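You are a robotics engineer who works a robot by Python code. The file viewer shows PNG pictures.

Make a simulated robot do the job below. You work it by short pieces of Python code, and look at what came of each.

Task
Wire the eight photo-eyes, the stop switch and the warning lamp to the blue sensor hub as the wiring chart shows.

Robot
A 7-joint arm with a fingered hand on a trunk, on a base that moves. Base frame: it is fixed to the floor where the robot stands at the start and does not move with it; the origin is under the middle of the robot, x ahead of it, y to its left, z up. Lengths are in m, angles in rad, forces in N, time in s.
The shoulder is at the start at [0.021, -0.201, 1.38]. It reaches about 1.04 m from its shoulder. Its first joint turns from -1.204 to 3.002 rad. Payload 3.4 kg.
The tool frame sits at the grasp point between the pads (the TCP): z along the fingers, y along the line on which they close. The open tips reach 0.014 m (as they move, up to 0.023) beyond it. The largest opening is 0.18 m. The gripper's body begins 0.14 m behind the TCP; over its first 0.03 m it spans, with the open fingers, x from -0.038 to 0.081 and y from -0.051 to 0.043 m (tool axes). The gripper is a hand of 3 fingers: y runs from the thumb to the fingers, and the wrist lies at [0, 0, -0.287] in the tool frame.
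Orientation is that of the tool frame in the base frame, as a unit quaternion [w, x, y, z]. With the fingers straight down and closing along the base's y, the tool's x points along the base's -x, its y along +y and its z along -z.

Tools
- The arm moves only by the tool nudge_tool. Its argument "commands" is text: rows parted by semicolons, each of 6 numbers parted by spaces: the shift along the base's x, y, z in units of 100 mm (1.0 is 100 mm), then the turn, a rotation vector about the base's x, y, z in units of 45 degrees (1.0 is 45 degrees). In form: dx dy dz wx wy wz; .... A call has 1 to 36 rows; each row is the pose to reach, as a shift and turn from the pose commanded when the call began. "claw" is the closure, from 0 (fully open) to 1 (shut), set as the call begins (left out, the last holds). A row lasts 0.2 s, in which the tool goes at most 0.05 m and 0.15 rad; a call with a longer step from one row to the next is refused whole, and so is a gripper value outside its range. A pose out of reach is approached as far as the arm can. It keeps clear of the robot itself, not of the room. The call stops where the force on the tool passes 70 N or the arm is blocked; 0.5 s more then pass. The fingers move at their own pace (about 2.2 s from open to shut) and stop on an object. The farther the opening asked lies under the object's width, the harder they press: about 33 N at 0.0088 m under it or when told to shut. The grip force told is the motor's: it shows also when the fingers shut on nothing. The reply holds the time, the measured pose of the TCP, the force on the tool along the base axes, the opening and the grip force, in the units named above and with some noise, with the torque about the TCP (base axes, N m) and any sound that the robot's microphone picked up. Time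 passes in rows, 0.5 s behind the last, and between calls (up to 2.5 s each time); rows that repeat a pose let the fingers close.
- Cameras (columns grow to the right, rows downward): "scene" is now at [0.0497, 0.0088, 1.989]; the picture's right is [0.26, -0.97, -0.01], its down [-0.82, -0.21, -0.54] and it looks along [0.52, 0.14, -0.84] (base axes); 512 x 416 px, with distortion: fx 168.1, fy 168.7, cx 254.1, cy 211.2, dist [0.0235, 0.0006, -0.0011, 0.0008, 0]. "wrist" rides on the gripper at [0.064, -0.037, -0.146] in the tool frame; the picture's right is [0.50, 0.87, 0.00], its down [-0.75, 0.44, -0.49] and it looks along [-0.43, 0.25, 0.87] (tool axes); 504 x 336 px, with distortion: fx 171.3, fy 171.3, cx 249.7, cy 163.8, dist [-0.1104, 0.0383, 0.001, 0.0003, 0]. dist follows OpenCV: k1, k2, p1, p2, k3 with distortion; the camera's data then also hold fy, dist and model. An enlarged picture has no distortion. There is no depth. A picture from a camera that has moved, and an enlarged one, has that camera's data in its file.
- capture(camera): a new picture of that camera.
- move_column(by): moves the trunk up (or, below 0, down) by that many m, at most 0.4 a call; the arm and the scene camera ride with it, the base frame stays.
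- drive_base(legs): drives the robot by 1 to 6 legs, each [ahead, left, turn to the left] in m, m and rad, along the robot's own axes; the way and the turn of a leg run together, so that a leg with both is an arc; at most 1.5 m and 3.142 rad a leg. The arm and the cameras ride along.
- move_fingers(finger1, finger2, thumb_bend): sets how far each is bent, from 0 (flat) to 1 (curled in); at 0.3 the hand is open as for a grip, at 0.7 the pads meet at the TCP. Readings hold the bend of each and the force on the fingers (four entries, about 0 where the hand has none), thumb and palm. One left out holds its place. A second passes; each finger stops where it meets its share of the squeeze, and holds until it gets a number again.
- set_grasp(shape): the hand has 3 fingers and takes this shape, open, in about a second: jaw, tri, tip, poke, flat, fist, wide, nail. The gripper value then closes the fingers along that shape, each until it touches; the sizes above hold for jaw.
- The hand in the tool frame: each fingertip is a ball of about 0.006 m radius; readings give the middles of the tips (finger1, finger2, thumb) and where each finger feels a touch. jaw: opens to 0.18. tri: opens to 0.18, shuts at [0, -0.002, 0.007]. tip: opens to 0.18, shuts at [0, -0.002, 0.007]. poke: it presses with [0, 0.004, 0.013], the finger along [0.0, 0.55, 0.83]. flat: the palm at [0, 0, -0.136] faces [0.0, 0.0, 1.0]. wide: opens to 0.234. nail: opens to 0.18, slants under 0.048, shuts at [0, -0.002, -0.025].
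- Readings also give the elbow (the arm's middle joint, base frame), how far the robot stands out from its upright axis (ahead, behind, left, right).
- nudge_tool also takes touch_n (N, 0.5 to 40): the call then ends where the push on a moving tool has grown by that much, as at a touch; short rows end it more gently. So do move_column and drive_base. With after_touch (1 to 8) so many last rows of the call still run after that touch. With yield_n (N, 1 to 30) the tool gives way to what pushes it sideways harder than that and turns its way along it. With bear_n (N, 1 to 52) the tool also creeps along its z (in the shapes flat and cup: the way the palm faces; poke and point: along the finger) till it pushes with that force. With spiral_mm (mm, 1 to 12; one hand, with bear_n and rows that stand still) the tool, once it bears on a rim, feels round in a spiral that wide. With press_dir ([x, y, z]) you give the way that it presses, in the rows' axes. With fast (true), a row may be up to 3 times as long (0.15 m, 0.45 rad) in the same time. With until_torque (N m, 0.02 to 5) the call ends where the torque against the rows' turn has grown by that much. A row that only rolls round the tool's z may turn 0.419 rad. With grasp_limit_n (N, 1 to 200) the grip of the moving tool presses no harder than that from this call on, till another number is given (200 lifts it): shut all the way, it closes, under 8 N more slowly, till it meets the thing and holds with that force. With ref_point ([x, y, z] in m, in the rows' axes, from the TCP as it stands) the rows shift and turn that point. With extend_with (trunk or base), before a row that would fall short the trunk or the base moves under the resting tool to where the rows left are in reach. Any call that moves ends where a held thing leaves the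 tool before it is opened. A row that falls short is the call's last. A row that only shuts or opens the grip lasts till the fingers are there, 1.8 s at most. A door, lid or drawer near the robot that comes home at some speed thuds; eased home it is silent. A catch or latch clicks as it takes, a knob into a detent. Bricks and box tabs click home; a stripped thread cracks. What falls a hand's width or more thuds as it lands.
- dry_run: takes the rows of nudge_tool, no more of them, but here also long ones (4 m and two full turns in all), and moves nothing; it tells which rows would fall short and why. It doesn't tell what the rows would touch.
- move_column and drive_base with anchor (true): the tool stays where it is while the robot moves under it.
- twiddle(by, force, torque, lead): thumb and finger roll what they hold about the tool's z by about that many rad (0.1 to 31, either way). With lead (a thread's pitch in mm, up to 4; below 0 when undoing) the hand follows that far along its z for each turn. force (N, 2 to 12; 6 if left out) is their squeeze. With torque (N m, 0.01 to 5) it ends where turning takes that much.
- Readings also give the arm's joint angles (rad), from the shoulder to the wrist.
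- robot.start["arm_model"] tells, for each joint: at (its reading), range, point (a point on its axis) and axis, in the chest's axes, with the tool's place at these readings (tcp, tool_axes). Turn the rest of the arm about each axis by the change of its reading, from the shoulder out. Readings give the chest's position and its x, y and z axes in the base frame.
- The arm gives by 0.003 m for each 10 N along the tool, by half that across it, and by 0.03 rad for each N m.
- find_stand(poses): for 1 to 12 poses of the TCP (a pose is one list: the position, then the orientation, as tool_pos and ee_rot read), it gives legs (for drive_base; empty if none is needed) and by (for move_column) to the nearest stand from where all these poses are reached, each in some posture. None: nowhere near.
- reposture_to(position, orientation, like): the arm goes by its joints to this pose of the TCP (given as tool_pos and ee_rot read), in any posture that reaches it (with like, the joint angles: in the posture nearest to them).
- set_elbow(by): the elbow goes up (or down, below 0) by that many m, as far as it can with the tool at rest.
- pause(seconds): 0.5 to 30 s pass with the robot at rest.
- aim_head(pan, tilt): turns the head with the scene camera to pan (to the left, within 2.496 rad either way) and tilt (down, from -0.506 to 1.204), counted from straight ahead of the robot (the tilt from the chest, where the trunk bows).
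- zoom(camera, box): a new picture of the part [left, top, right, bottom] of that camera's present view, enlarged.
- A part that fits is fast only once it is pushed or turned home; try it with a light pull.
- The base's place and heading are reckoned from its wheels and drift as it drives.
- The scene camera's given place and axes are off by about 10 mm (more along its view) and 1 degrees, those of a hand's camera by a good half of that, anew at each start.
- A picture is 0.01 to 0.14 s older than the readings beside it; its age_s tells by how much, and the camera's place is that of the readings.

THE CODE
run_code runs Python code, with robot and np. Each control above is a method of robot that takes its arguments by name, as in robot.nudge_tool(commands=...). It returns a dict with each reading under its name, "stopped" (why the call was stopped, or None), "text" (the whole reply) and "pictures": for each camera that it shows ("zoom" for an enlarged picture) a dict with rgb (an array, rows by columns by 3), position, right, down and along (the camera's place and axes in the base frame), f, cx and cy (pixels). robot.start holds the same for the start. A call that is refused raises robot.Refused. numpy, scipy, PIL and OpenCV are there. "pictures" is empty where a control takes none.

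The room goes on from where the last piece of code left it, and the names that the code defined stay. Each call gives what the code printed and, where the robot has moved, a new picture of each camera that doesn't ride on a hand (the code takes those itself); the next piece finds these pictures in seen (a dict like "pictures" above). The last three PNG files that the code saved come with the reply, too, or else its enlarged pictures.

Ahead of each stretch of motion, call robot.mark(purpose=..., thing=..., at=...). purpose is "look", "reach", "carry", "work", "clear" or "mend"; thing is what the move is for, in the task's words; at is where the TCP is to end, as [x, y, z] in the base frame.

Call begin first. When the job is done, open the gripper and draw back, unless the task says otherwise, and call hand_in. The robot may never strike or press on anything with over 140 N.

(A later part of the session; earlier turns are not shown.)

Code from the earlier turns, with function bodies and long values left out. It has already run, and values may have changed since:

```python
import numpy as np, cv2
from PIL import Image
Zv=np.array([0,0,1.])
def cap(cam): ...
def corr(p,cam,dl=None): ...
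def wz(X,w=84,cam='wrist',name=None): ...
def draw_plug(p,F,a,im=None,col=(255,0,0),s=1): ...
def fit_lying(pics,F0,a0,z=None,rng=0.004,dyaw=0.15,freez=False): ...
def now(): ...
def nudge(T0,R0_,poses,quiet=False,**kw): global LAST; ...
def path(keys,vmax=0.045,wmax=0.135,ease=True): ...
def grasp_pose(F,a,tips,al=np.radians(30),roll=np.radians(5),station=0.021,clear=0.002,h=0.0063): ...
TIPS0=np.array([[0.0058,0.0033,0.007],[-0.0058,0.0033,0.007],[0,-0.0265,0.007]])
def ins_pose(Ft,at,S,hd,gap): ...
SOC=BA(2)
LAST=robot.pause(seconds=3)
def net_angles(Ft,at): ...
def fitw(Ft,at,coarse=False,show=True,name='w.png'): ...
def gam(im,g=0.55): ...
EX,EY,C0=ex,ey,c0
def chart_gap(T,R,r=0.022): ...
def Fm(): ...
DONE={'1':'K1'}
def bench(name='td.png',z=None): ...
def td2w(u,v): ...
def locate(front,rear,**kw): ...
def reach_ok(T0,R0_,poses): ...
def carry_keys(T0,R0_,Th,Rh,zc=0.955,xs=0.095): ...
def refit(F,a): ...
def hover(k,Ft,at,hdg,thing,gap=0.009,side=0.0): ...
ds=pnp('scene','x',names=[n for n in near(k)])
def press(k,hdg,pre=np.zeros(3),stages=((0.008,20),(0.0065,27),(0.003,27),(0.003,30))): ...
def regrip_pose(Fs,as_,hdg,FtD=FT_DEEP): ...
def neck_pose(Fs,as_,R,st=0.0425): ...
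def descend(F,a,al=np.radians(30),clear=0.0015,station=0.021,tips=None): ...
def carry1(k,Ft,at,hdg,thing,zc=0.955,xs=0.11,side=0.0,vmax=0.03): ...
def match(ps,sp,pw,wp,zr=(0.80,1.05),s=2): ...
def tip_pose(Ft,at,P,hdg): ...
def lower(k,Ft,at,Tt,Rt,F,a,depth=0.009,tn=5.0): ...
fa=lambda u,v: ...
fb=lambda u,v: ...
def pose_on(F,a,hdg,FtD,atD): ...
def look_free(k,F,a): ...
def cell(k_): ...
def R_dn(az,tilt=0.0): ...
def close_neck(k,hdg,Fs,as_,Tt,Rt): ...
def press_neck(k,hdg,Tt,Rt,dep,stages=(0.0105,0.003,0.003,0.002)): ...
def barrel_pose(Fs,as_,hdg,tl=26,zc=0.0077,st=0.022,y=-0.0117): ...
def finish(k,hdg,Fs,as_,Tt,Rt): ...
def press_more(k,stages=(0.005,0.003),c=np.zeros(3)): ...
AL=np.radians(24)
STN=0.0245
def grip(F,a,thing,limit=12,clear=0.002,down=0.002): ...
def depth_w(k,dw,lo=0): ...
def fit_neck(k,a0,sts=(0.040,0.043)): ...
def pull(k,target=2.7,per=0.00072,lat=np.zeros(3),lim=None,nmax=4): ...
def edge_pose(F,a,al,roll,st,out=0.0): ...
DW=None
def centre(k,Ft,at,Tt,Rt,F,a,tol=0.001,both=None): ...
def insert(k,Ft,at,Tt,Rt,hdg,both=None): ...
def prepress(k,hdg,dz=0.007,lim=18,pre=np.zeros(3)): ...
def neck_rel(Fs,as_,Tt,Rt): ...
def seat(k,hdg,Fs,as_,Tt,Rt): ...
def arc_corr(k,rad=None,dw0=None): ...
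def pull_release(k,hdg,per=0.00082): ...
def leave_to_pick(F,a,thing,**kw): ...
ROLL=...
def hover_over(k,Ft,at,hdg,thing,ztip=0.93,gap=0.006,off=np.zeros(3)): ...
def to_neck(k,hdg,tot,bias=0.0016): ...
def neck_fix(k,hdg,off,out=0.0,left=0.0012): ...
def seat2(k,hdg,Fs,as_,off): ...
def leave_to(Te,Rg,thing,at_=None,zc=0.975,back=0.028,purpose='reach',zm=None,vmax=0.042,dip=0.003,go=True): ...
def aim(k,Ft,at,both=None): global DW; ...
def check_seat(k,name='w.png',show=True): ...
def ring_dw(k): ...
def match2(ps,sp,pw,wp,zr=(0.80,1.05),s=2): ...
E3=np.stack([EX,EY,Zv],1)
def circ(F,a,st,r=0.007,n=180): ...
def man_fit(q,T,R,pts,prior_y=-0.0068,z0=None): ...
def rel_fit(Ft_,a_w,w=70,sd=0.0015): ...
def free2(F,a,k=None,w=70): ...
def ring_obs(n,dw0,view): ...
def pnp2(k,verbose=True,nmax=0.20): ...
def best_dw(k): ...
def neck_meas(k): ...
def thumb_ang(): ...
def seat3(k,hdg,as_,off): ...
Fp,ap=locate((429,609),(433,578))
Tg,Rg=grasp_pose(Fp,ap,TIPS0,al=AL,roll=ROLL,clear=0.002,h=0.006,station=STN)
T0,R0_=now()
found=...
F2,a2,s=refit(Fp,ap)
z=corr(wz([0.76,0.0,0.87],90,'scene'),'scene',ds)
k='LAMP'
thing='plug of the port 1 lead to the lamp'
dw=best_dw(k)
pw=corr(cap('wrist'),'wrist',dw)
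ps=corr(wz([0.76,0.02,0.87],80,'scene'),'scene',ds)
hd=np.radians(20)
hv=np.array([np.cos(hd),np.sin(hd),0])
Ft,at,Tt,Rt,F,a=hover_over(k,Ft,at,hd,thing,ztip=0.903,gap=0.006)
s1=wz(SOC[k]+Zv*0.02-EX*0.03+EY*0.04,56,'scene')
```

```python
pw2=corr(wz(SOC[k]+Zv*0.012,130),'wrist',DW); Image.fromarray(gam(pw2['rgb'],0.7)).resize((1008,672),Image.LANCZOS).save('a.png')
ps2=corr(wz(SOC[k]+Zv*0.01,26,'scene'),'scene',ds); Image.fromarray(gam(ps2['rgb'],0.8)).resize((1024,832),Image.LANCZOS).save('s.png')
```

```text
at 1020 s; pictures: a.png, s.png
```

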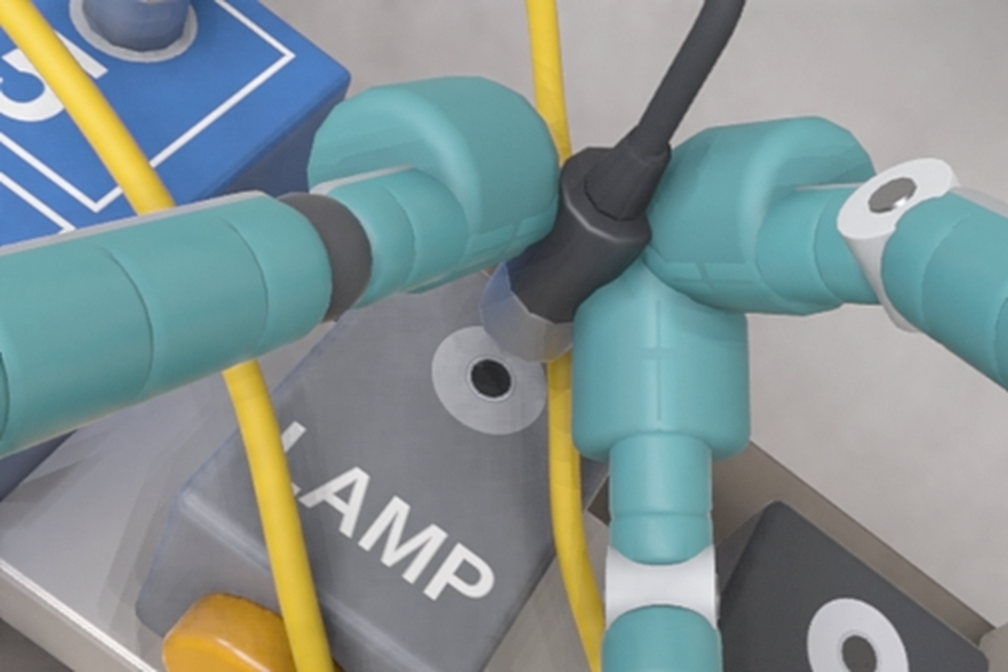

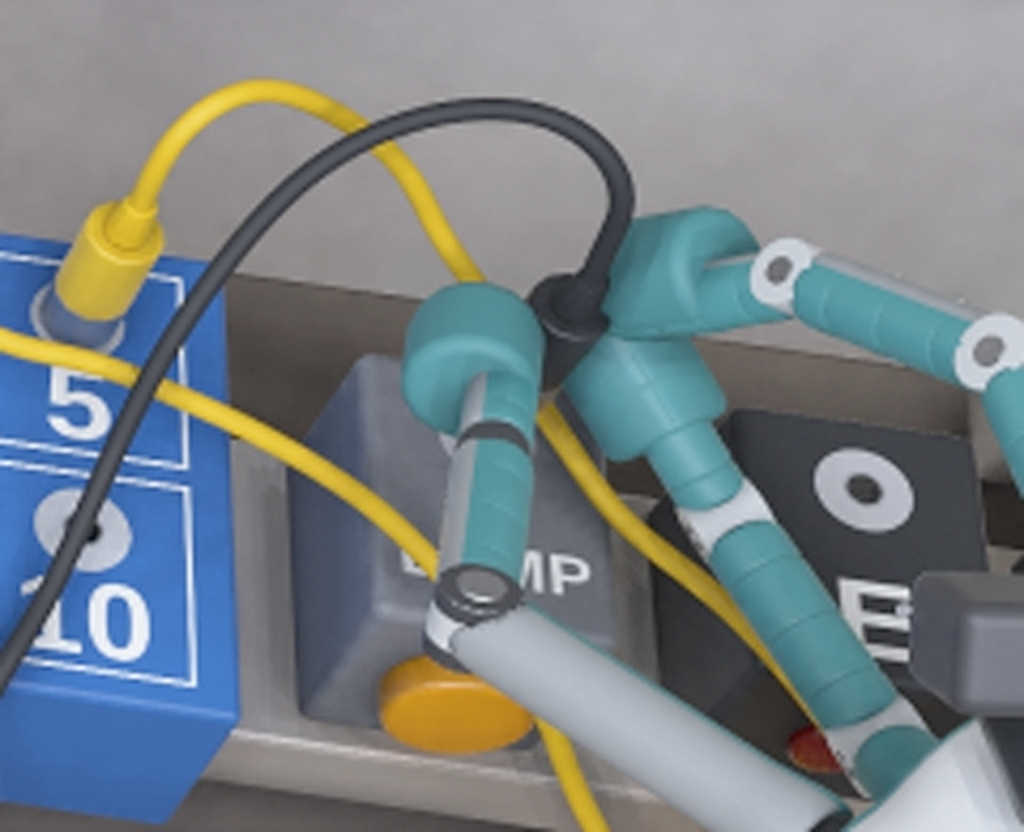

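```python
WP=[(541,0),(548,70),(556,140),(560,360),(562,430),(567,500),(577,580),(594,650)]
X=match2(ps2,[(430,215),(465,270),(550,418),(580,465),(620,515),(680,565)],pw2,WP,zr=(0.84,0.95)); print(((X-SOC[k])@E3*1000).round(1))
```

```text
(430, 215) [ 0.8379 -0.0342  0.8965] res 0.2 z range 0.894 0.898
(465, 270) [ 0.8319 -0.0433  0.8895] res 0.5 z range 0.887 0.891
(550, 418) [ 0.8139 -0.0656  0.8725] res 0.3 z range 0.871 0.874
(580, 465) [ 0.8073 -0.0727  0.8685] res 0.3 z range 0.866 0.87
(620, 515) [ 0.7992 -0.081   0.8665] res 0.3 z range 0.865 0.868
(680, 565) [ 0.7862 -0.0895  0.8735] res 0.1 z range 0.872 0.875
[[ 27.1  20.2  32.1]
 [ 20.4  11.6  25.1]
 [  0.6  -9.2   8.1]
 [ -6.5 -15.8   4.1]
 [-15.3 -23.3   2.1]
 [-28.9 -30.7   9.1]]
at 1020 s; pictures: none, as the robot has not moved
```

```python
pts=[(-0.005,0.004,0.005),(-0.009,0.007,0.0035),(-0.008,0.006,0.0022),(0,0,0.002)]
keys=[(Tt,Rt)]+[ins_pose(Ft,at,SOC[k]+EX*x_+EY*y_,hd,g_) for x_,y_,g_ in pts]
poses=[keys[1],keys[2],keys[3],((keys[3][0]+keys[4][0])/2,keys[4][1]),keys[4]]
robot.mark(purpose='carry',thing=thing,at=keys[-1][0].tolist()); nudge(Tt,Rt,poses)
Ft,at,Tt,Rt,F,a=aim(k,Ft,at); net_angles(Ft,at)
pw2=corr(wz(SOC[k]+Zv*0.012,130),'wrist',DW); Image.fromarray(gam(pw2['rgb'],0.7)).resize((1008,672),Image.LANCZOS).save('a.png')
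ps2=corr(wz(SOC[k]+Zv*0.01,26,'scene'),'scene',ds); Image.fromarray(gam(ps2['rgb'],0.8)).resize((1024,832),Image.LANCZOS).save('s.png')
```

```text
t: 1021.1 | tool_pos: [0.8067, -0.0677, 0.9045] | force: [-0.1, 0.3, 0.4] | ft_torque: [0.01, 0.01, 0.01] | grip_force: 8.2 | bend: [0.71, 0.71, 0.63] | finger forces: [0.0, 0.0, 0.1, 0.0, 7.8, 0.0] | joint angles: [1.656, 1.173, -1.944, 1.611, -2.463, 0.112, -0.649]
   touch: [-, -, [-0.0002, -0.0176, 0.0068]]
   joints allow a turn about the tool's z of: [6.283, -2.793]
   rings 9 [-0.  -0.3  0.1  1.2 -1.4  0.7]
   wrist only: tip-hole [-0.6  0.1  1.5] axis [-0.026 -0.009 -1.   ] score 0.34
   in hand F [-0.0229 -0.0096  0.0183] a [-0.9235  0.0076  0.3835] tilt 22.6 stations [28.9 21.1 25.6] radii [11.6 11.7 11.3]
   contact angles toward tips (f1,f2,thumb) [-4. 12. 11.]
at 1021 s; pictures: scene, w.png, a.png, s.png
```

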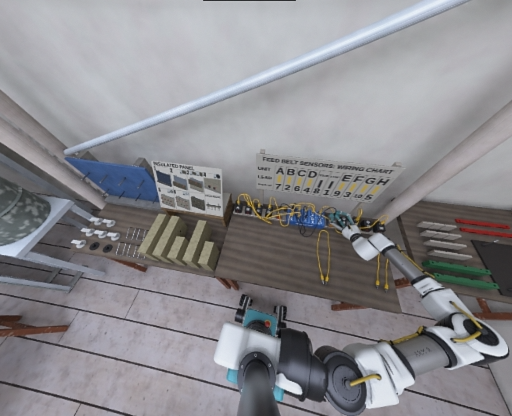

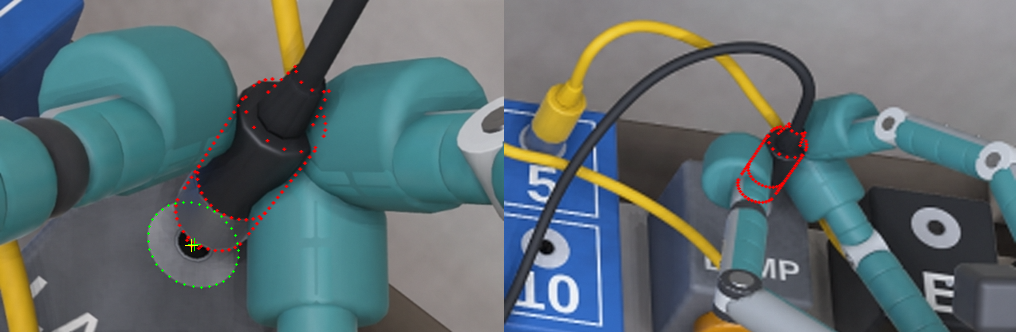

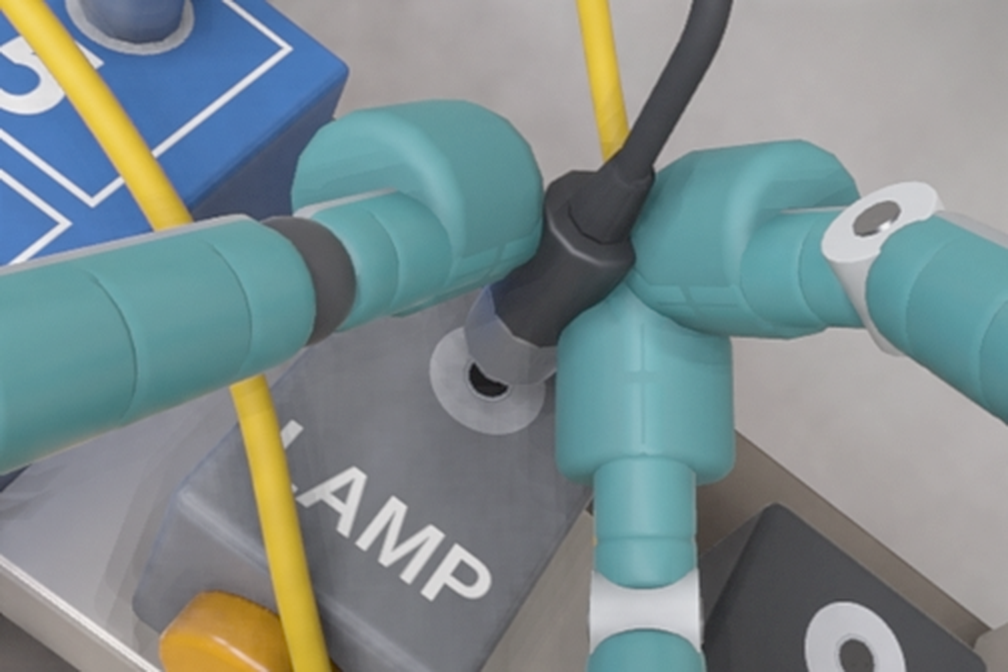

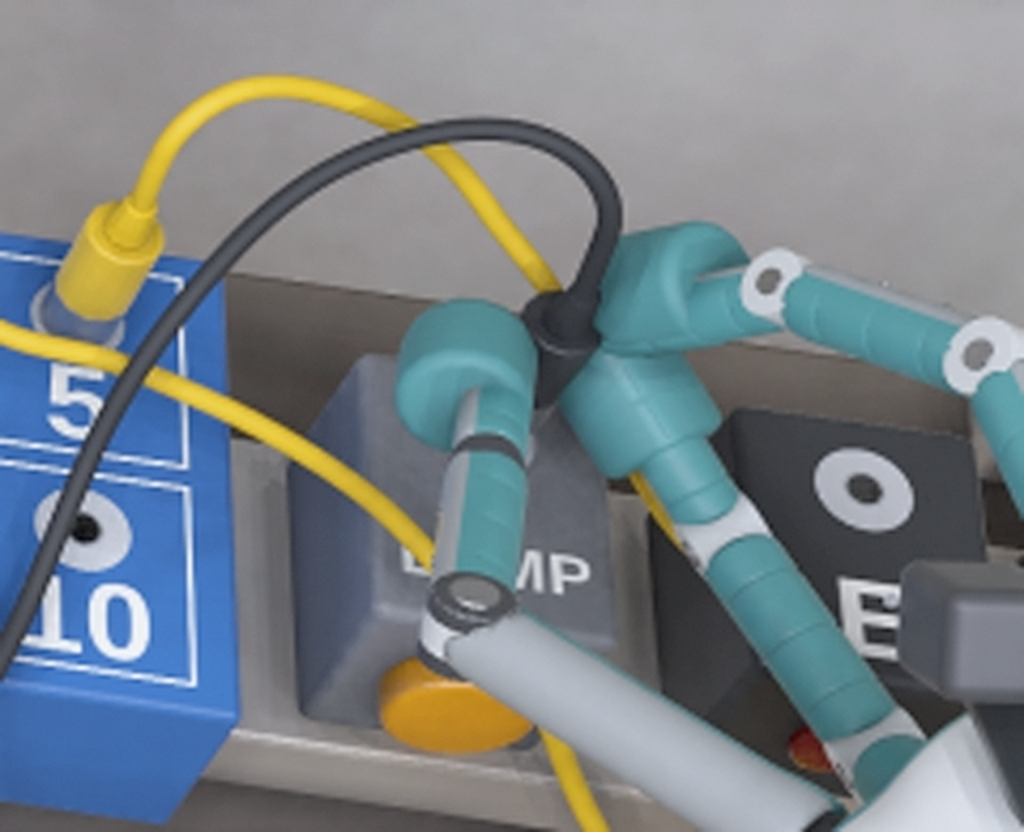

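```python
lower(k,Ft,at,Tt,Rt,F,a,depth=0.0075,tn=4.0)
Fs,as_,dep,Tt,Rt=check_seat(k)
print(dep,as_)
```

```text
stopped: stopped in row 4: the force on the tool changed by as much as was asked; the commanded pose now lies on the row's line, as far along as the tool got | t: 1022.6 | tool_pos: [0.8076, -0.0691, 0.9] | force: [-0.5, 0.9, -0.2] | ft_torque: [0.0, 0.02, 0.02] | grip_force: 11.9 | bend: [0.7, 0.71, 0.63] | finger forces: [0.1, 0.0, 0.0, 0.0, 12.0, 0.0] | joint angles: [1.634, 1.171, -1.927, 1.604, -2.468, 0.108, -0.651]
   touch: [-, -, [0.0001, -0.0174, 0.0074]]
   joints allow a turn about the tool's z of: [6.283, -2.793]
   stopped in row 4: the force on the tool changed by as much as was asked; the commanded pose now lies on the row's line, as far along as the tool got
   rings 9 [-0.4 -0.5  0.4  0.2 -1.5  1.3]
   standing in LAMP depth mm 3.5 axis [-0.042 -0.012 -0.999] lean 2.5 score [0.33, 0.2]
   in hand F [-0.0239 -0.0095  0.019 ] a [-0.93    0.0039  0.3675] tilt 21.6 stations [30.4 24.3 26.5] radii [11.2 11.4 11.2]
   contact angles toward tips (f1,f2,thumb) [-0. 15. 14.]
3.469448152499152 [-0.0421 -0.0117 -0.999 ]
at 1023 s; pictures: scene, w.png
```

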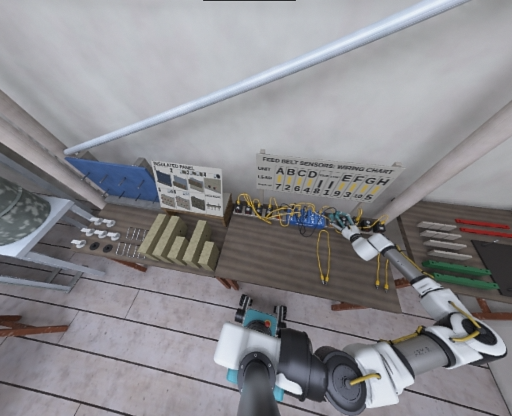

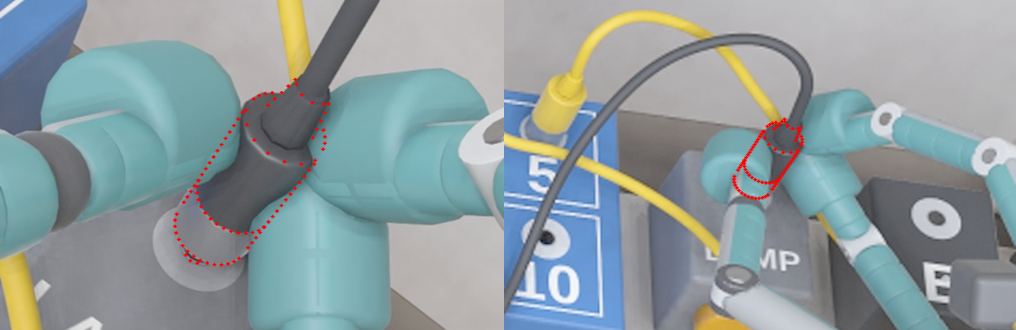

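```python
dw=best_dw(k)
q=corr(wz(SOC[k]+[0,0,0.018],70),'wrist',dw)
q2=corr(wz(SOC[k]+[0,0,0.01],12,'scene'),'scene',ds)
Image.fromarray(gam(q['rgb'],0.7)).resize((1008,672),Image.LANCZOS).save('a.png')
Image.fromarray(gam(q2['rgb'],0.7)).resize((1024,832),Image.LANCZOS).save('b.png')
Fs2,as2,dep2,sc_,q3=depth_w(k,dw,lo=0); print(dep2,sc_,as2)
Image.fromarray(draw_plug(q3,Fs2,as2,gam(q3['rgb']))).save('s.png')
print(Fm())
```

```text
rings 9 [-0.4 -0.5  0.4  0.1 -1.4  1.3]
3.30667406797698 0.3297743280447291 [-0.0394 -0.0128 -0.9991]
[-0.5  0.9 -0.2]
at 1023 s; pictures: a.png, b.png, s.png
```

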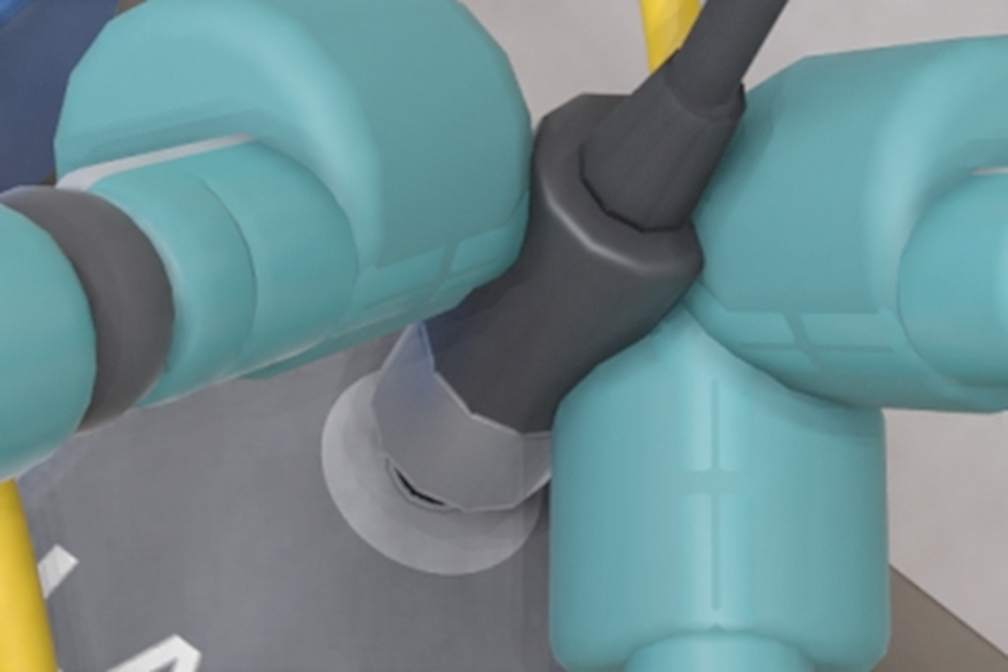

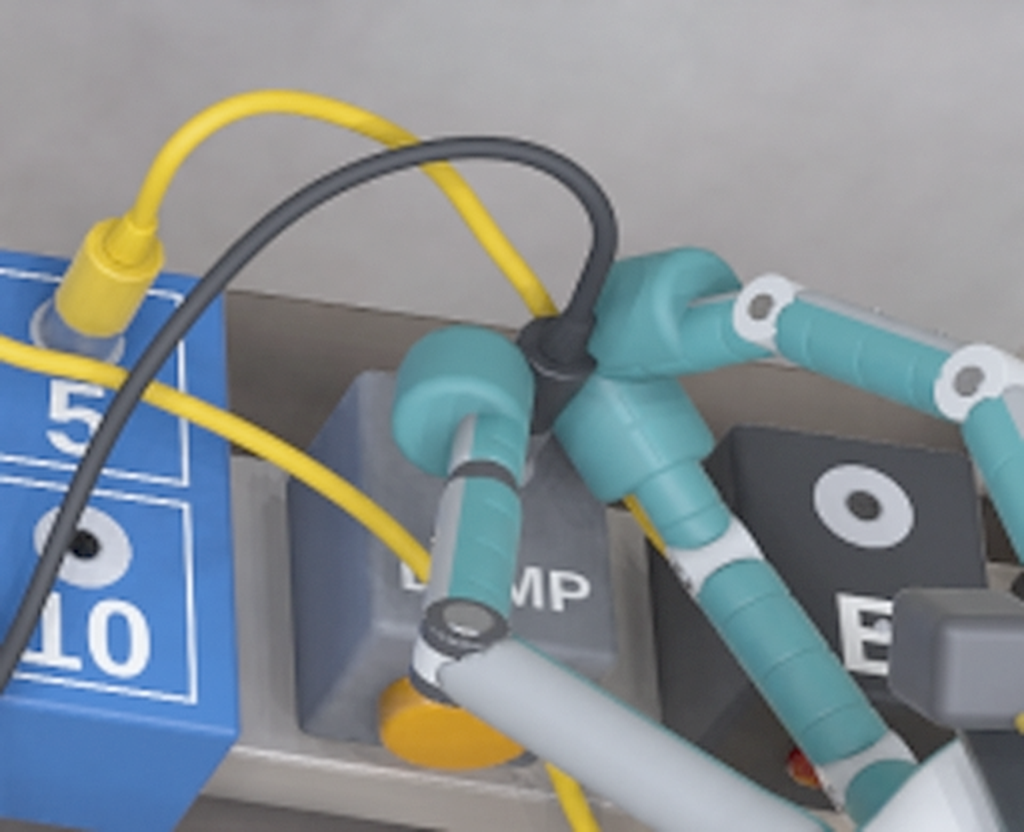

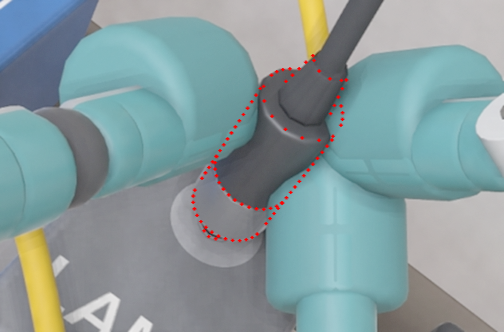

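```python
tot=prepress(k,hd,dz=0.0065,lim=14,pre=np.clip(as_*[1,1,0]*0.02,-0.001,0.001))
Fs,as_,dep,Tt,Rt=check_seat(k)
```

```text
t: 1023.6 | tool_pos: [0.8061, -0.0683, 0.8982] | force: [-0.1, 0.7, 6.9] | ft_torque: [0.09, -0.01, 0.01] | grip_force: 14.0 | bend: [0.7, 0.71, 0.63] | finger forces: [0.0, 0.1, 0.0, 0.0, 13.7, 0.1] | joint angles: [1.597, 1.175, -1.888, 1.604, -2.482, 0.106, -0.651]
   touch: [-, -, [-0.0004, -0.0162, 0.0054]]
   joints allow a turn about the tool's z of: [6.283, -2.793]
   rings 8 [-0.2 -0.7  0.7  1.8 -0.6 -0. ]
   standing in LAMP depth mm 4.8 axis [-0.026 -0.029 -0.999] lean 2.2 score [0.3, 0.21]
   in hand F [-0.0229 -0.0087  0.0193] a [-0.9283  0.026   0.371 ] tilt 21.8 stations [29.7 23.9 26. ] radii [ 9.6 11.3 11.6]
   contact angles toward tips (f1,f2,thumb) [ 2. 18. 16.]
at 1024 s; pictures: scene, w.png
```

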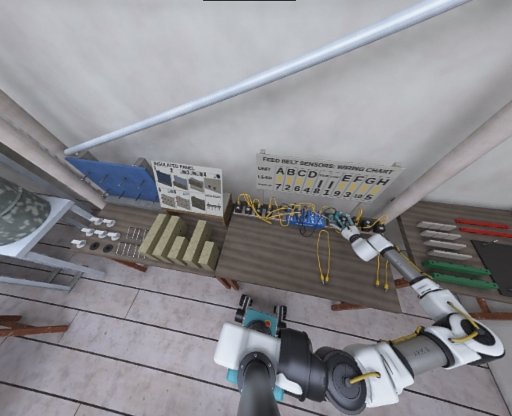

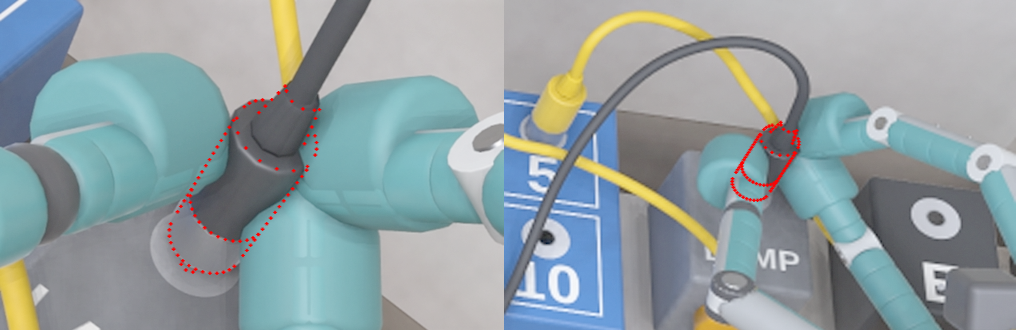

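```python
Fs,as_,dep,Tt,Rt,off=to_neck(k,hd,tot,bias=0.0005)
```

```text
t: 1025.2 | tool_pos: [0.8073, -0.0692, 0.8999] | force: [-0.1, 0.8, 0.6] | mean force: [-0.28, -0.02, -0.02] | ft_torque: [0.03, 0.0, -0.02] | grip_force: 0.0 | bend: [0.7, 0.7, 0.61] | finger forces: [0.1, 0.0, 0.0, 0.0, 0.0, 0.0] | joint angles: [1.625, 1.173, -1.916, 1.606, -2.468, 0.11, -0.656]
   tips [[0.0062, 0.0034, 0.0083], [-0.006, 0.0033, 0.0088], [0.0005, -0.0271, 0.0075]] gap 0.0154
   rings 9 [ 0.1 -0.1 -0.3  0.2 -1.6  0.6]
   standing in LAMP depth mm 3.9 axis [ 0.005 -0.033 -0.999] lean 1.9 score [0.39, 0.27]
   in hand F [-0.0232 -0.0099  0.019 ] a [-0.9147  0.0392  0.4023] tilt 23.7 stations [30.7 19.4 27. ] radii [14.6 14.1 16.2]
   contact angles toward tips (f1,f2,thumb) [-4. 11. 12.]
   rings 9 [-0.9 -0.9  1.   1.4 -1.8  1.6]
   standing in LAMP depth mm 3.3 axis [ 0.036 -0.073 -0.997] lean 4.6 score [0.39, 0.24]
   in hand F [-0.038  -0.0056  0.0275] a [-0.8672  0.081   0.4914] tilt 29.4 stations [47.1 36.3 45. ] radii [13.9 13.2 17.9]
   contact angles toward tips (f1,f2,thumb) [-19.   2.  -3.]
   free fit [-0.0384 -0.0058  0.0276] [-0.8838  0.0529  0.4649] 0.42 neck offset tool [ 0.1 -2.3  0.4] world [-0.4  2.3 -0.1]
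   neck outward -0.0 left 2.6 up 0.0
at 1028 s; pictures: scene, w.png
```

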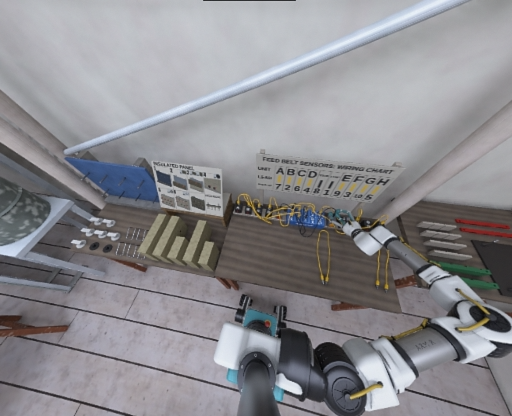

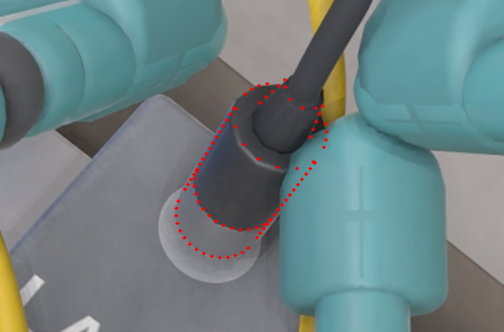

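```python
snap=seat3(k,hd,as_,off)
```

```text
closed [[0.0039, 0.0, 0.0072], [-0.0027, 0.0023, 0.0077], [-0.0004, -0.0141, 0.0072]] gap 16.4 3.2 [-0.1, -0.5, 0.9] thumb angle -14
   rings 9 [-0.8 -1.   1.   1.3 -1.7  1.5]
   upright by lean [ 0.9 -1.3  0. ] by pose [-0.1 -1.3  0. ]
t: 1031.3 | tool_pos: [0.8095, -0.0627, 0.914] | force: [0.1, 0.2, 9.7] | ft_torque: [0.06, -0.01, -0.01] | grip_force: 10.2 | bend: [0.71, 0.71, 0.66] | finger forces: [0.1, 0.0, 0.1, 0.0, 5.4, 0.0] | joint angles: [1.957, 1.077, -2.302, 1.595, -2.292, 0.093, -0.661]
   touch: [-, -, [-0.0006, -0.0091, 0.0077]]
   joints allow a turn about the tool's z of: [4.538, -2.967]
   [[0.004, -0.001, 0.0078], [-0.0018, 0.0024, 0.0082], [0.0, -0.0133, 0.0069]] thumb angle 6
t: 1032.0 | tool_pos: [0.8072, -0.0633, 0.9108] | force: [0.6, 0.3, 10.7] | ft_torque: [0.11, -0.04, 0.0] | grip_force: 9.6 | bend: [0.71, 0.71, 0.66] | finger forces: [0.1, 0.0, 0.0, 0.0, 5.5, 0.0] | joint angles: [1.93, 1.079, -2.279, 1.588, -2.3, 0.091, -0.665]
   touch: [-, -, [-0.0006, -0.0093, 0.0074]]
   joints allow a turn about the tool's z of: [4.538, -2.967]
   heard: snap
   [[0.004, -0.001, 0.0078], [-0.0021, 0.0022, 0.0066], [-0.0002, -0.0134, 0.0067]] 6
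   rings 9 [-0.4 -0.7  0.9  0.8  0.6 -0.8]
   depth 10.4 0.36 [-0.0227 -0.0343 -0.9992]
   SNAP True
at 1032 s; pictures: scene, w.png, s.png
```

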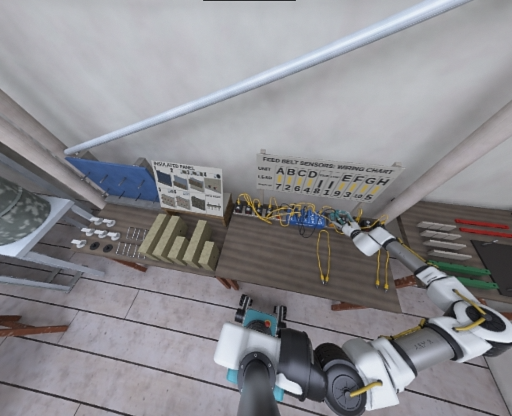

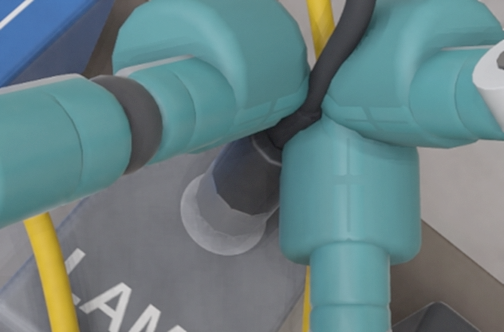

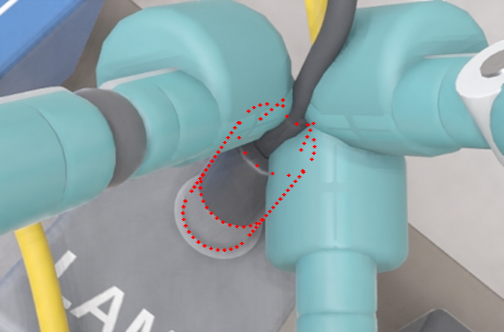

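```python
r=pull_release(k,hd)
print(r[1])
if r[1]>9: DONE[k]=r[1]
print(DONE.keys())
```

```text
pull [0.7 0.  0.9] [0.7, 0.0, 0.9] [0.8079, -0.0634, 0.9144] 2.6 None
   pull [ 0.   -0.62 -2.24] [-0.2, -0.6, -2.1] [0.8071, -0.0633, 0.9149] 0.7 None
t: 1036.7 | tool_pos: [0.8074, -0.0642, 0.9164] | force: [0.4, -0.3, -0.5] | mean force: [-0.05, -0.21, -0.05] | ft_torque: [0.01, 0.0, 0.0] | grip_force: 0.1 | bend: [0.7, 0.7, 0.61] | finger forces: [0.0, 0.1, 0.1, 0.1, 0.0, 0.1] | joint angles: [1.984, 1.073, -2.33, 1.602, -2.274, 0.098, -0.668]
   tips [[0.006, 0.0026, 0.008], [-0.0046, 0.0031, 0.0076], [0.0005, -0.0277, 0.0087]] gap 0.0148
   rings 9 [ 0.2  0.8 -0.   1.2 -2.3 -0.7]
   depth 10.2 0.41 [ 0.0092 -0.0498 -0.9987]
10.181010065876688
dict_keys(['1', '4', 'D', 'B', '2', 'F', 'H', '3', '5', 'C', 'A', '6', 'STOP', '7', '8', 'LAMP'])
at 1037 s; pictures: scene, w.png
```

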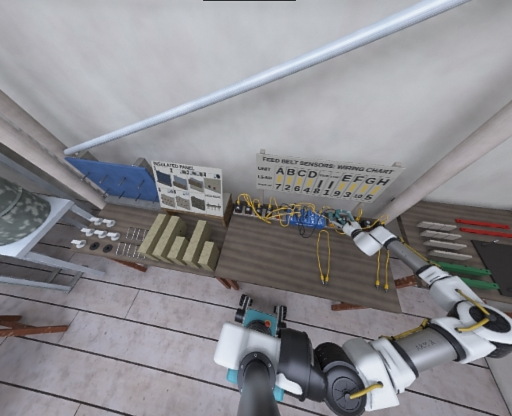

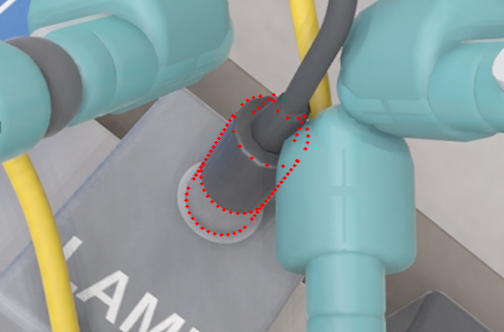

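```python
bench()
```

```text
at 1037 s; pictures: td.png
```

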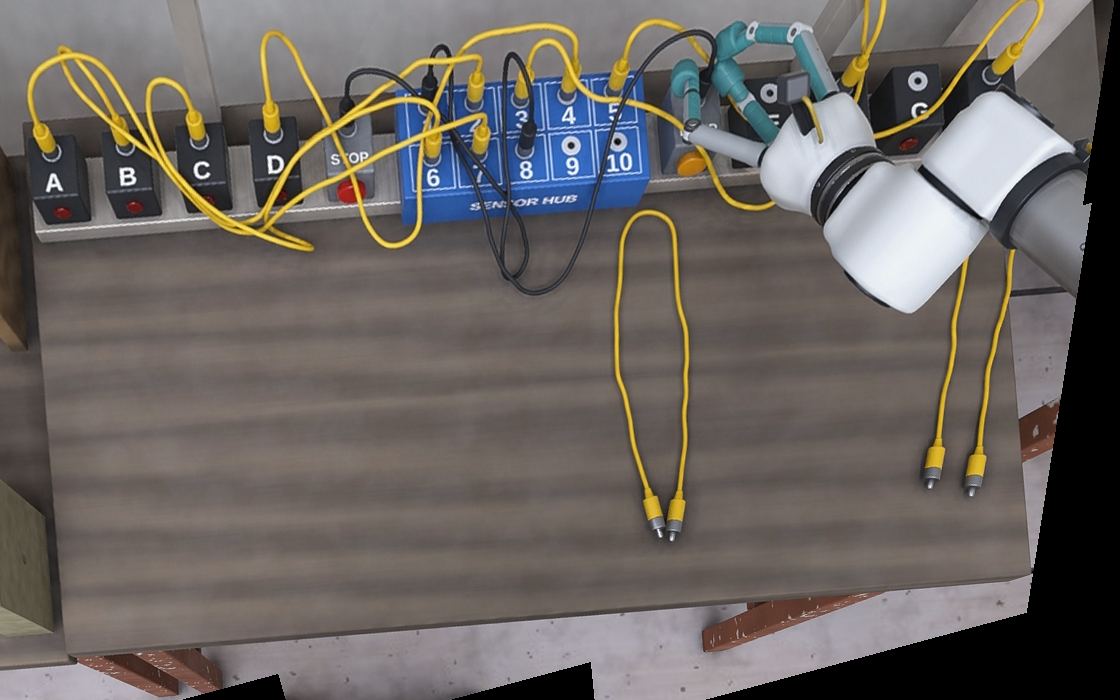

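```python
Fl,al_=locate((657,530),(650,497))
Fp,ap=locate((674,533),(678,500))
print(Fl,al_,Fp,ap,STN,AL,ROLL,TIPS0)
print('gap at station',np.linalg.norm((Fl-al_*STN)-(Fp-ap*STN))-0.014)
print({k_:SOC[k_].round(4) for k_ in ['9','10','E','F','G','H','LAMP']})
poses=leave_to_pick(Fp,ap,'x',zc=0.955,dip=0.0,go=False)
```

```text
scene fit [ 0.4212 -0.0386  0.8078] [-0.9602 -0.2793  0.    ] 0.64
scene fit [ 0.4176 -0.0526  0.8078] [-0.9875  0.1576  0.    ] 0.61
[ 0.4212 -0.0386  0.8078] [-0.9602 -0.2793  0.    ] [ 0.4176 -0.0526  0.8078] [-0.9875  0.1576  0.    ] 0.0245 0.4188790204786391 0.09599310885968812 [[ 0.0058  0.0033  0.007 ]
 [-0.0058  0.0033  0.007 ]
 [ 0.     -0.0265  0.007 ]]
gap at station 0.010853553016887686
{'9': array([0.7688, 0.0613, 0.8643]), '10': array([0.7723, 0.0175, 0.8643]), 'E': array([ 0.8182, -0.1263,  0.8644]), 'F': array([ 0.8239, -0.196 ,  0.8644]), 'G': array([ 0.8296, -0.2658,  0.8644]), 'H': array([ 0.8354, -0.3355,  0.8644]), 'LAMP': array([ 0.8125, -0.0565,  0.8644])}
chart gap 73 rows 17
at 1037 s; pictures: scene, s.png
```

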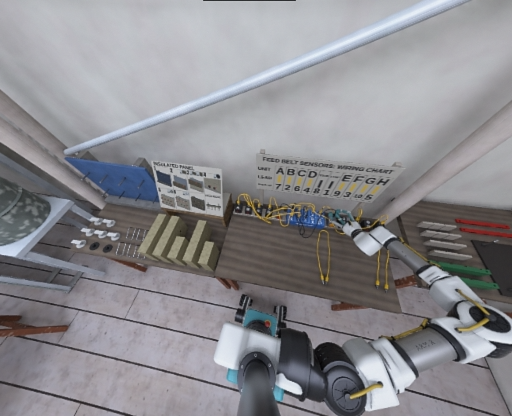

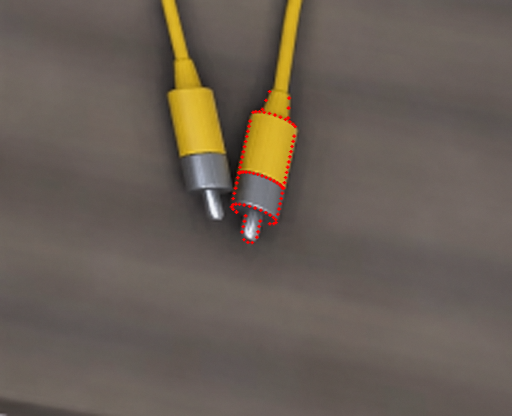

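```python
thing='yellow lead for photo-eye E'
Tg,Rg=grasp_pose(Fp,ap,TIPS0,al=AL,roll=ROLL,clear=0.002,h=0.006,station=STN)
leave_to(Tg+Zv*0.025-ap*0.012,Rg,thing,Tg,zc=0.955,dip=0.0)
F2,a2,s=refit(Fp,ap)
pw=corr(wz(Fl-al_*0.012),'wrist'); Fl2,al2,sl=fit_lying([pw],Fl,al_,rng=0.004,dyaw=0.15); print(Fl2,al2,sl)
s1=wz(SOC['LAMP']-EX*0.04,50,'scene'); Image.fromarray(s1['rgb']).resize((1024,832),Image.LANCZOS).save('s.png')
```

```text
chart gap 73 rows 17
t: 1041.1 | tool_pos: [0.4524, -0.0688, 0.8408] | force: [-0.3, 0.7, -0.4] | ft_torque: [-0.01, 0.02, 0.01] | grip_force: 0.1 | bend: [0.7, 0.7, 0.61] | finger forces: [0.0, 0.0, 0.1, 0.0, 0.0, 0.0] | joint angles: [1.84, 1.052, -2.149, 1.695, -1.299, 1.538, -0.836]
   joints allow a turn about the tool's z of: [3.84, -2.094]
hover fit [ 0.4179 -0.0533  0.8078] [-0.988   0.1546  0.    ] 0.6 shift [ 0.3 -0.8  0. ]
[ 0.4219 -0.0405  0.8078] [-0.9476 -0.3193  0.    ] 0.3166553002924632
at 1041 s; pictures: scene, w.png, s.png
```

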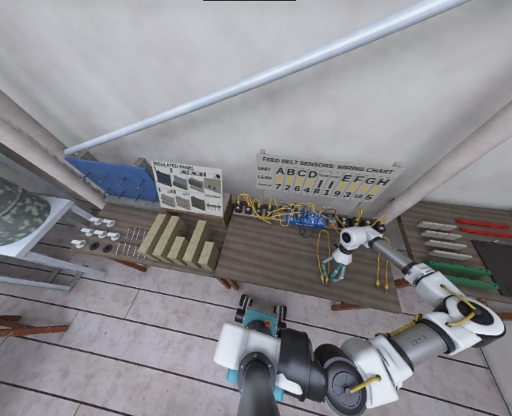

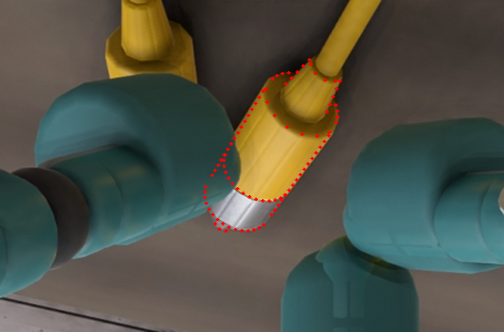

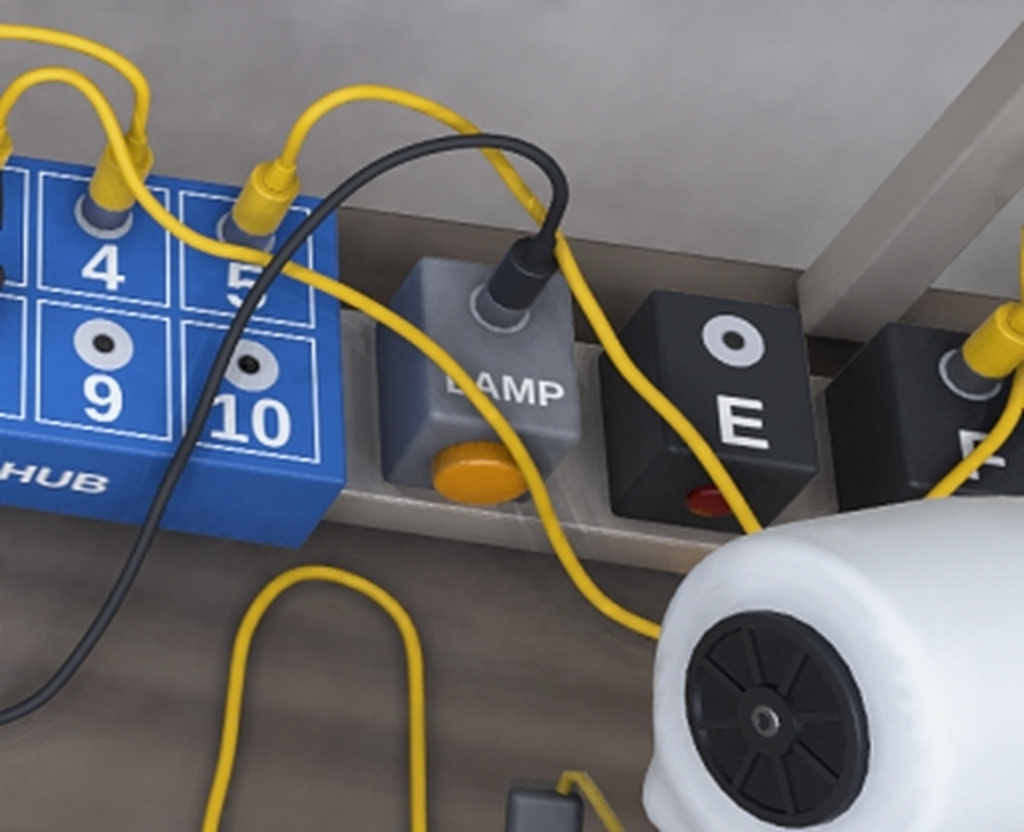

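```python
T0,R0_=now(); Tg,Rg=grasp_pose(F2,a2,TIPS0,al=AL,roll=ROLL,clear=0.0022,h=0.006,station=STN)
robot.mark(purpose='reach',thing=thing,at=Tg.tolist())
prof=[(0.018,0.013),(0.012,0.014),(0.007,0.013),(0.004,0.010),(0.003,0.006),(0.0025,0.003),(0.002,0.0)]
poses=[(Tg+Zv*h_-a2*b_,Rg) for h_,b_ in prof]
nudge(T0,R0_,poses,touch_n=3.0)
T1,R1=now(); print(((T1-Tg)*1000).round(1))
pw=corr(wz(F2-a2*0.012+EY*0.006,100),'wrist'); F3,a3,s3=fit_lying([pw],F2,a2,rng=0.003,dyaw=0.1); print(F3,a3,s3,((F3-F2)*1000).round(1))
sp=corr(wz(F2-a2*0.012,24,'scene'),'scene',ds)
Image.fromarray(np.hstack([draw_plug(pw,F3,a3,gam(pw['rgb']))[:332],draw_plug(sp,F3,a3)[42:374]])).save('w.png')
```

```text
t: 1043.1 | tool_pos: [0.4426, -0.0677, 0.8186] | force: [-0.2, 0.4, 0.6] | ft_torque: [-0.02, 0.0, 0.02] | grip_force: 0.1 | bend: [0.7, 0.7, 0.61] | finger forces: [0.0, 0.1, 0.0, 0.0, 0.4, 0.1] | joint angles: [1.799, 1.051, -2.152, 1.709, -1.326, 1.499, -0.819]
   touch: [-, -, [-0.0041, -0.0347, 0.0075]]
   joints allow a turn about the tool's z of: [3.84, -2.094]
[ 1.2 -0.8  3.4]
[ 0.4176 -0.0528  0.8078] [-0.9839  0.1786  0.    ] 0.6934793911813851 [-0.3  0.5  0. ]
at 1043 s; pictures: scene, w.png
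```

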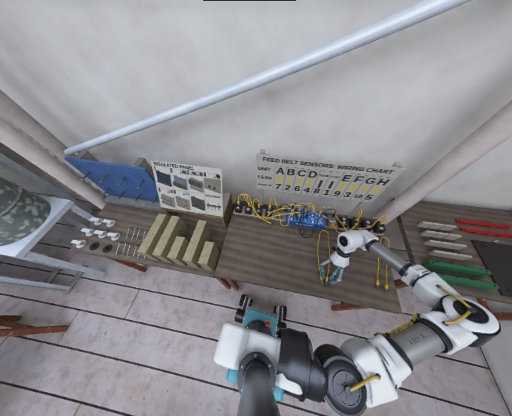

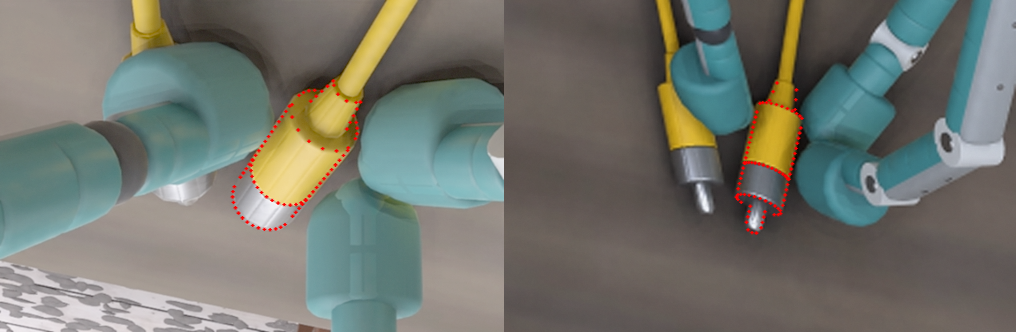

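```python
T0,R0_=now(); Tg,Rg=grasp_pose(F3,a3,TIPS0,al=AL,roll=ROLL,clear=0.002,h=0.006,station=STN)
poses=[(Tg+Zv*h_,Rg) for h_ in (0.0015,0,-0.001,-0.002,-0.003,-0.004)]
nudge(T0,R0_,poses,touch_n=2.0)
T1,R1=now(); print(((T1-Tg)*1000).round(1))
pw=corr(wz(F2-a2*0.012+EY*0.006,100),'wrist'); F3,a3,s3=fit_lying([pw],F3,a3,rng=0.003,dyaw=0.1); print(F3,a3,s3,((F3-F2)*1000).round(1))
sp=corr(wz(F2-a2*0.012,24,'scene'),'scene',ds)
Image.fromarray(np.hstack([draw_plug(pw,F3,a3,gam(pw['rgb']))[:332],draw_plug(sp,F3,a3)[42:374]])).save('w.png')
```

```text
stopped: stopped in row 3: the force on the tool changed by as much as was asked; the commanded pose now lies on the row's line, as far along as the tool got | t: 1044.3 | tool_pos: [0.4415, -0.0677, 0.817] | force: [-1.5, -0.7, 0.0] | ft_torque: [0.02, -0.04, -0.04] | grip_force: 0.4 | bend: [0.7, 0.7, 0.6] | finger forces: [0.0, 0.1, 0.0, 0.1, 0.9, 0.1] | joint angles: [1.791, 1.061, -2.15, 1.707, -1.318, 1.491, -0.817]
   touch: [-, -, [0.0031, -0.0315, 0.0113]]
   joints allow a turn about the tool's z of: [3.84, -2.094]
   stopped in row 3: the force on the tool changed by as much as was asked; the commanded pose now lies on the row's line, as far along as the tool got
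[-1.   1.1 -0.8]
[ 0.4186 -0.0516  0.8078] [-0.9863  0.1648  0.    ] 0.7015121980109889 [0.7 1.8 0. ]
at 1044 s; pictures: scene, w.png
```

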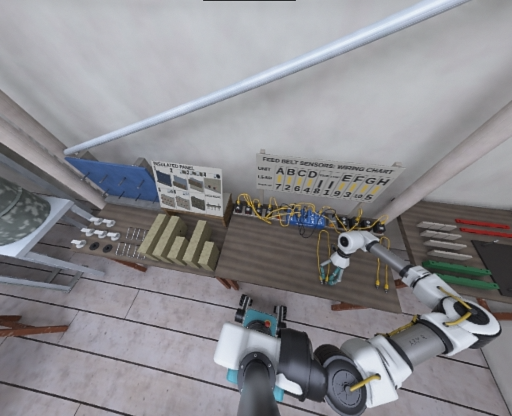

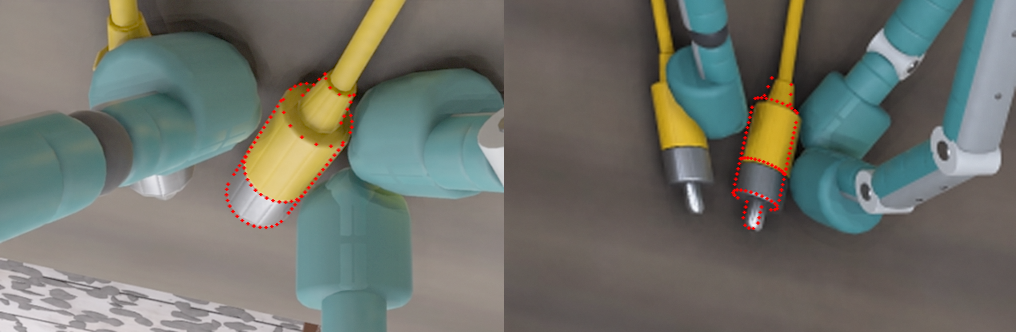

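```python
T1,R1=now(); dn=-Zv*0.0025
nudge(T1,R1,[(T1+dn*s_,R1) for s_ in (0.6,1,1,1)],claw=1.0,grasp_limit_n=12)
if LAST['finger forces'][4]<4:
    T1,R1=now(); nudge(T1,R1,[(T1,R1)]*2,claw=1.0)
T1,R1=now(); Ft,at=R1.T@(F3-T1),R1.T@a3; Ft[1]=-0.0103
Ft,at,T,R,im=fitw(Ft,at); print('   tips',LAST['fingertips'])
for h_ in (-20,-10,0,10,20,30):
    Th,Rh=ins_pose(Ft,at,SOC['E'],np.radians(h_),0.010); T0,R0_=now()
    poses=[(T0+Zv*x_,R0_) for x_ in (0.005,0.013)]+path([(T0+Zv*0.013,R0_)]+carry_keys(T0,R0_,Th,Rh,0.955,0.10),vmax=0.03,wmax=0.11)
    print(h_,reach_ok(T0,R0_,poses+[(Th,Rh),(Th-Zv*0.02,Rh)]),round(chart_gap(Th,Rh,0.008)*1000))
```

```text
t: 1045.3 | tool_pos: [0.4415, -0.0651, 0.8151] | force: [-0.7, 0.3, 4.8] | mean force: [0.11, 0.43, 4.13] | ft_torque: [0.04, -0.01, 0.04] | grip_force: 12.4 | bend: [0.71, 0.71, 0.62] | finger forces: [0.0, 0.0, 0.0, 0.1, 12.6, 0.1] | joint angles: [1.787, 1.059, -2.149, 1.703, -1.318, 1.489, -0.819]
   touch: [-, -, [0.0008, -0.0184, 0.0068]]
   joints allow a turn about the tool's z of: [3.84, -2.094]
   in hand F [-0.0216 -0.0107  0.0165] a [-0.9125 -0.0093  0.409 ] tilt 24.1 stations [27.1 19.4 23.5] radii [12.4 12.2 10.6]
   score 0.47
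   contact angles toward tips (f1,f2,thumb) [-13.   3.   1.]
   tips [[0.0041, 0.0007, 0.0074], [-0.0041, 0.0013, 0.0072], [-0.0006, -0.0212, 0.006]]
-20 True 97
-10 True 94
0 True 89
10 True 83
20 True 75
30 True 66
at 1045 s; pictures: scene, w.png
```

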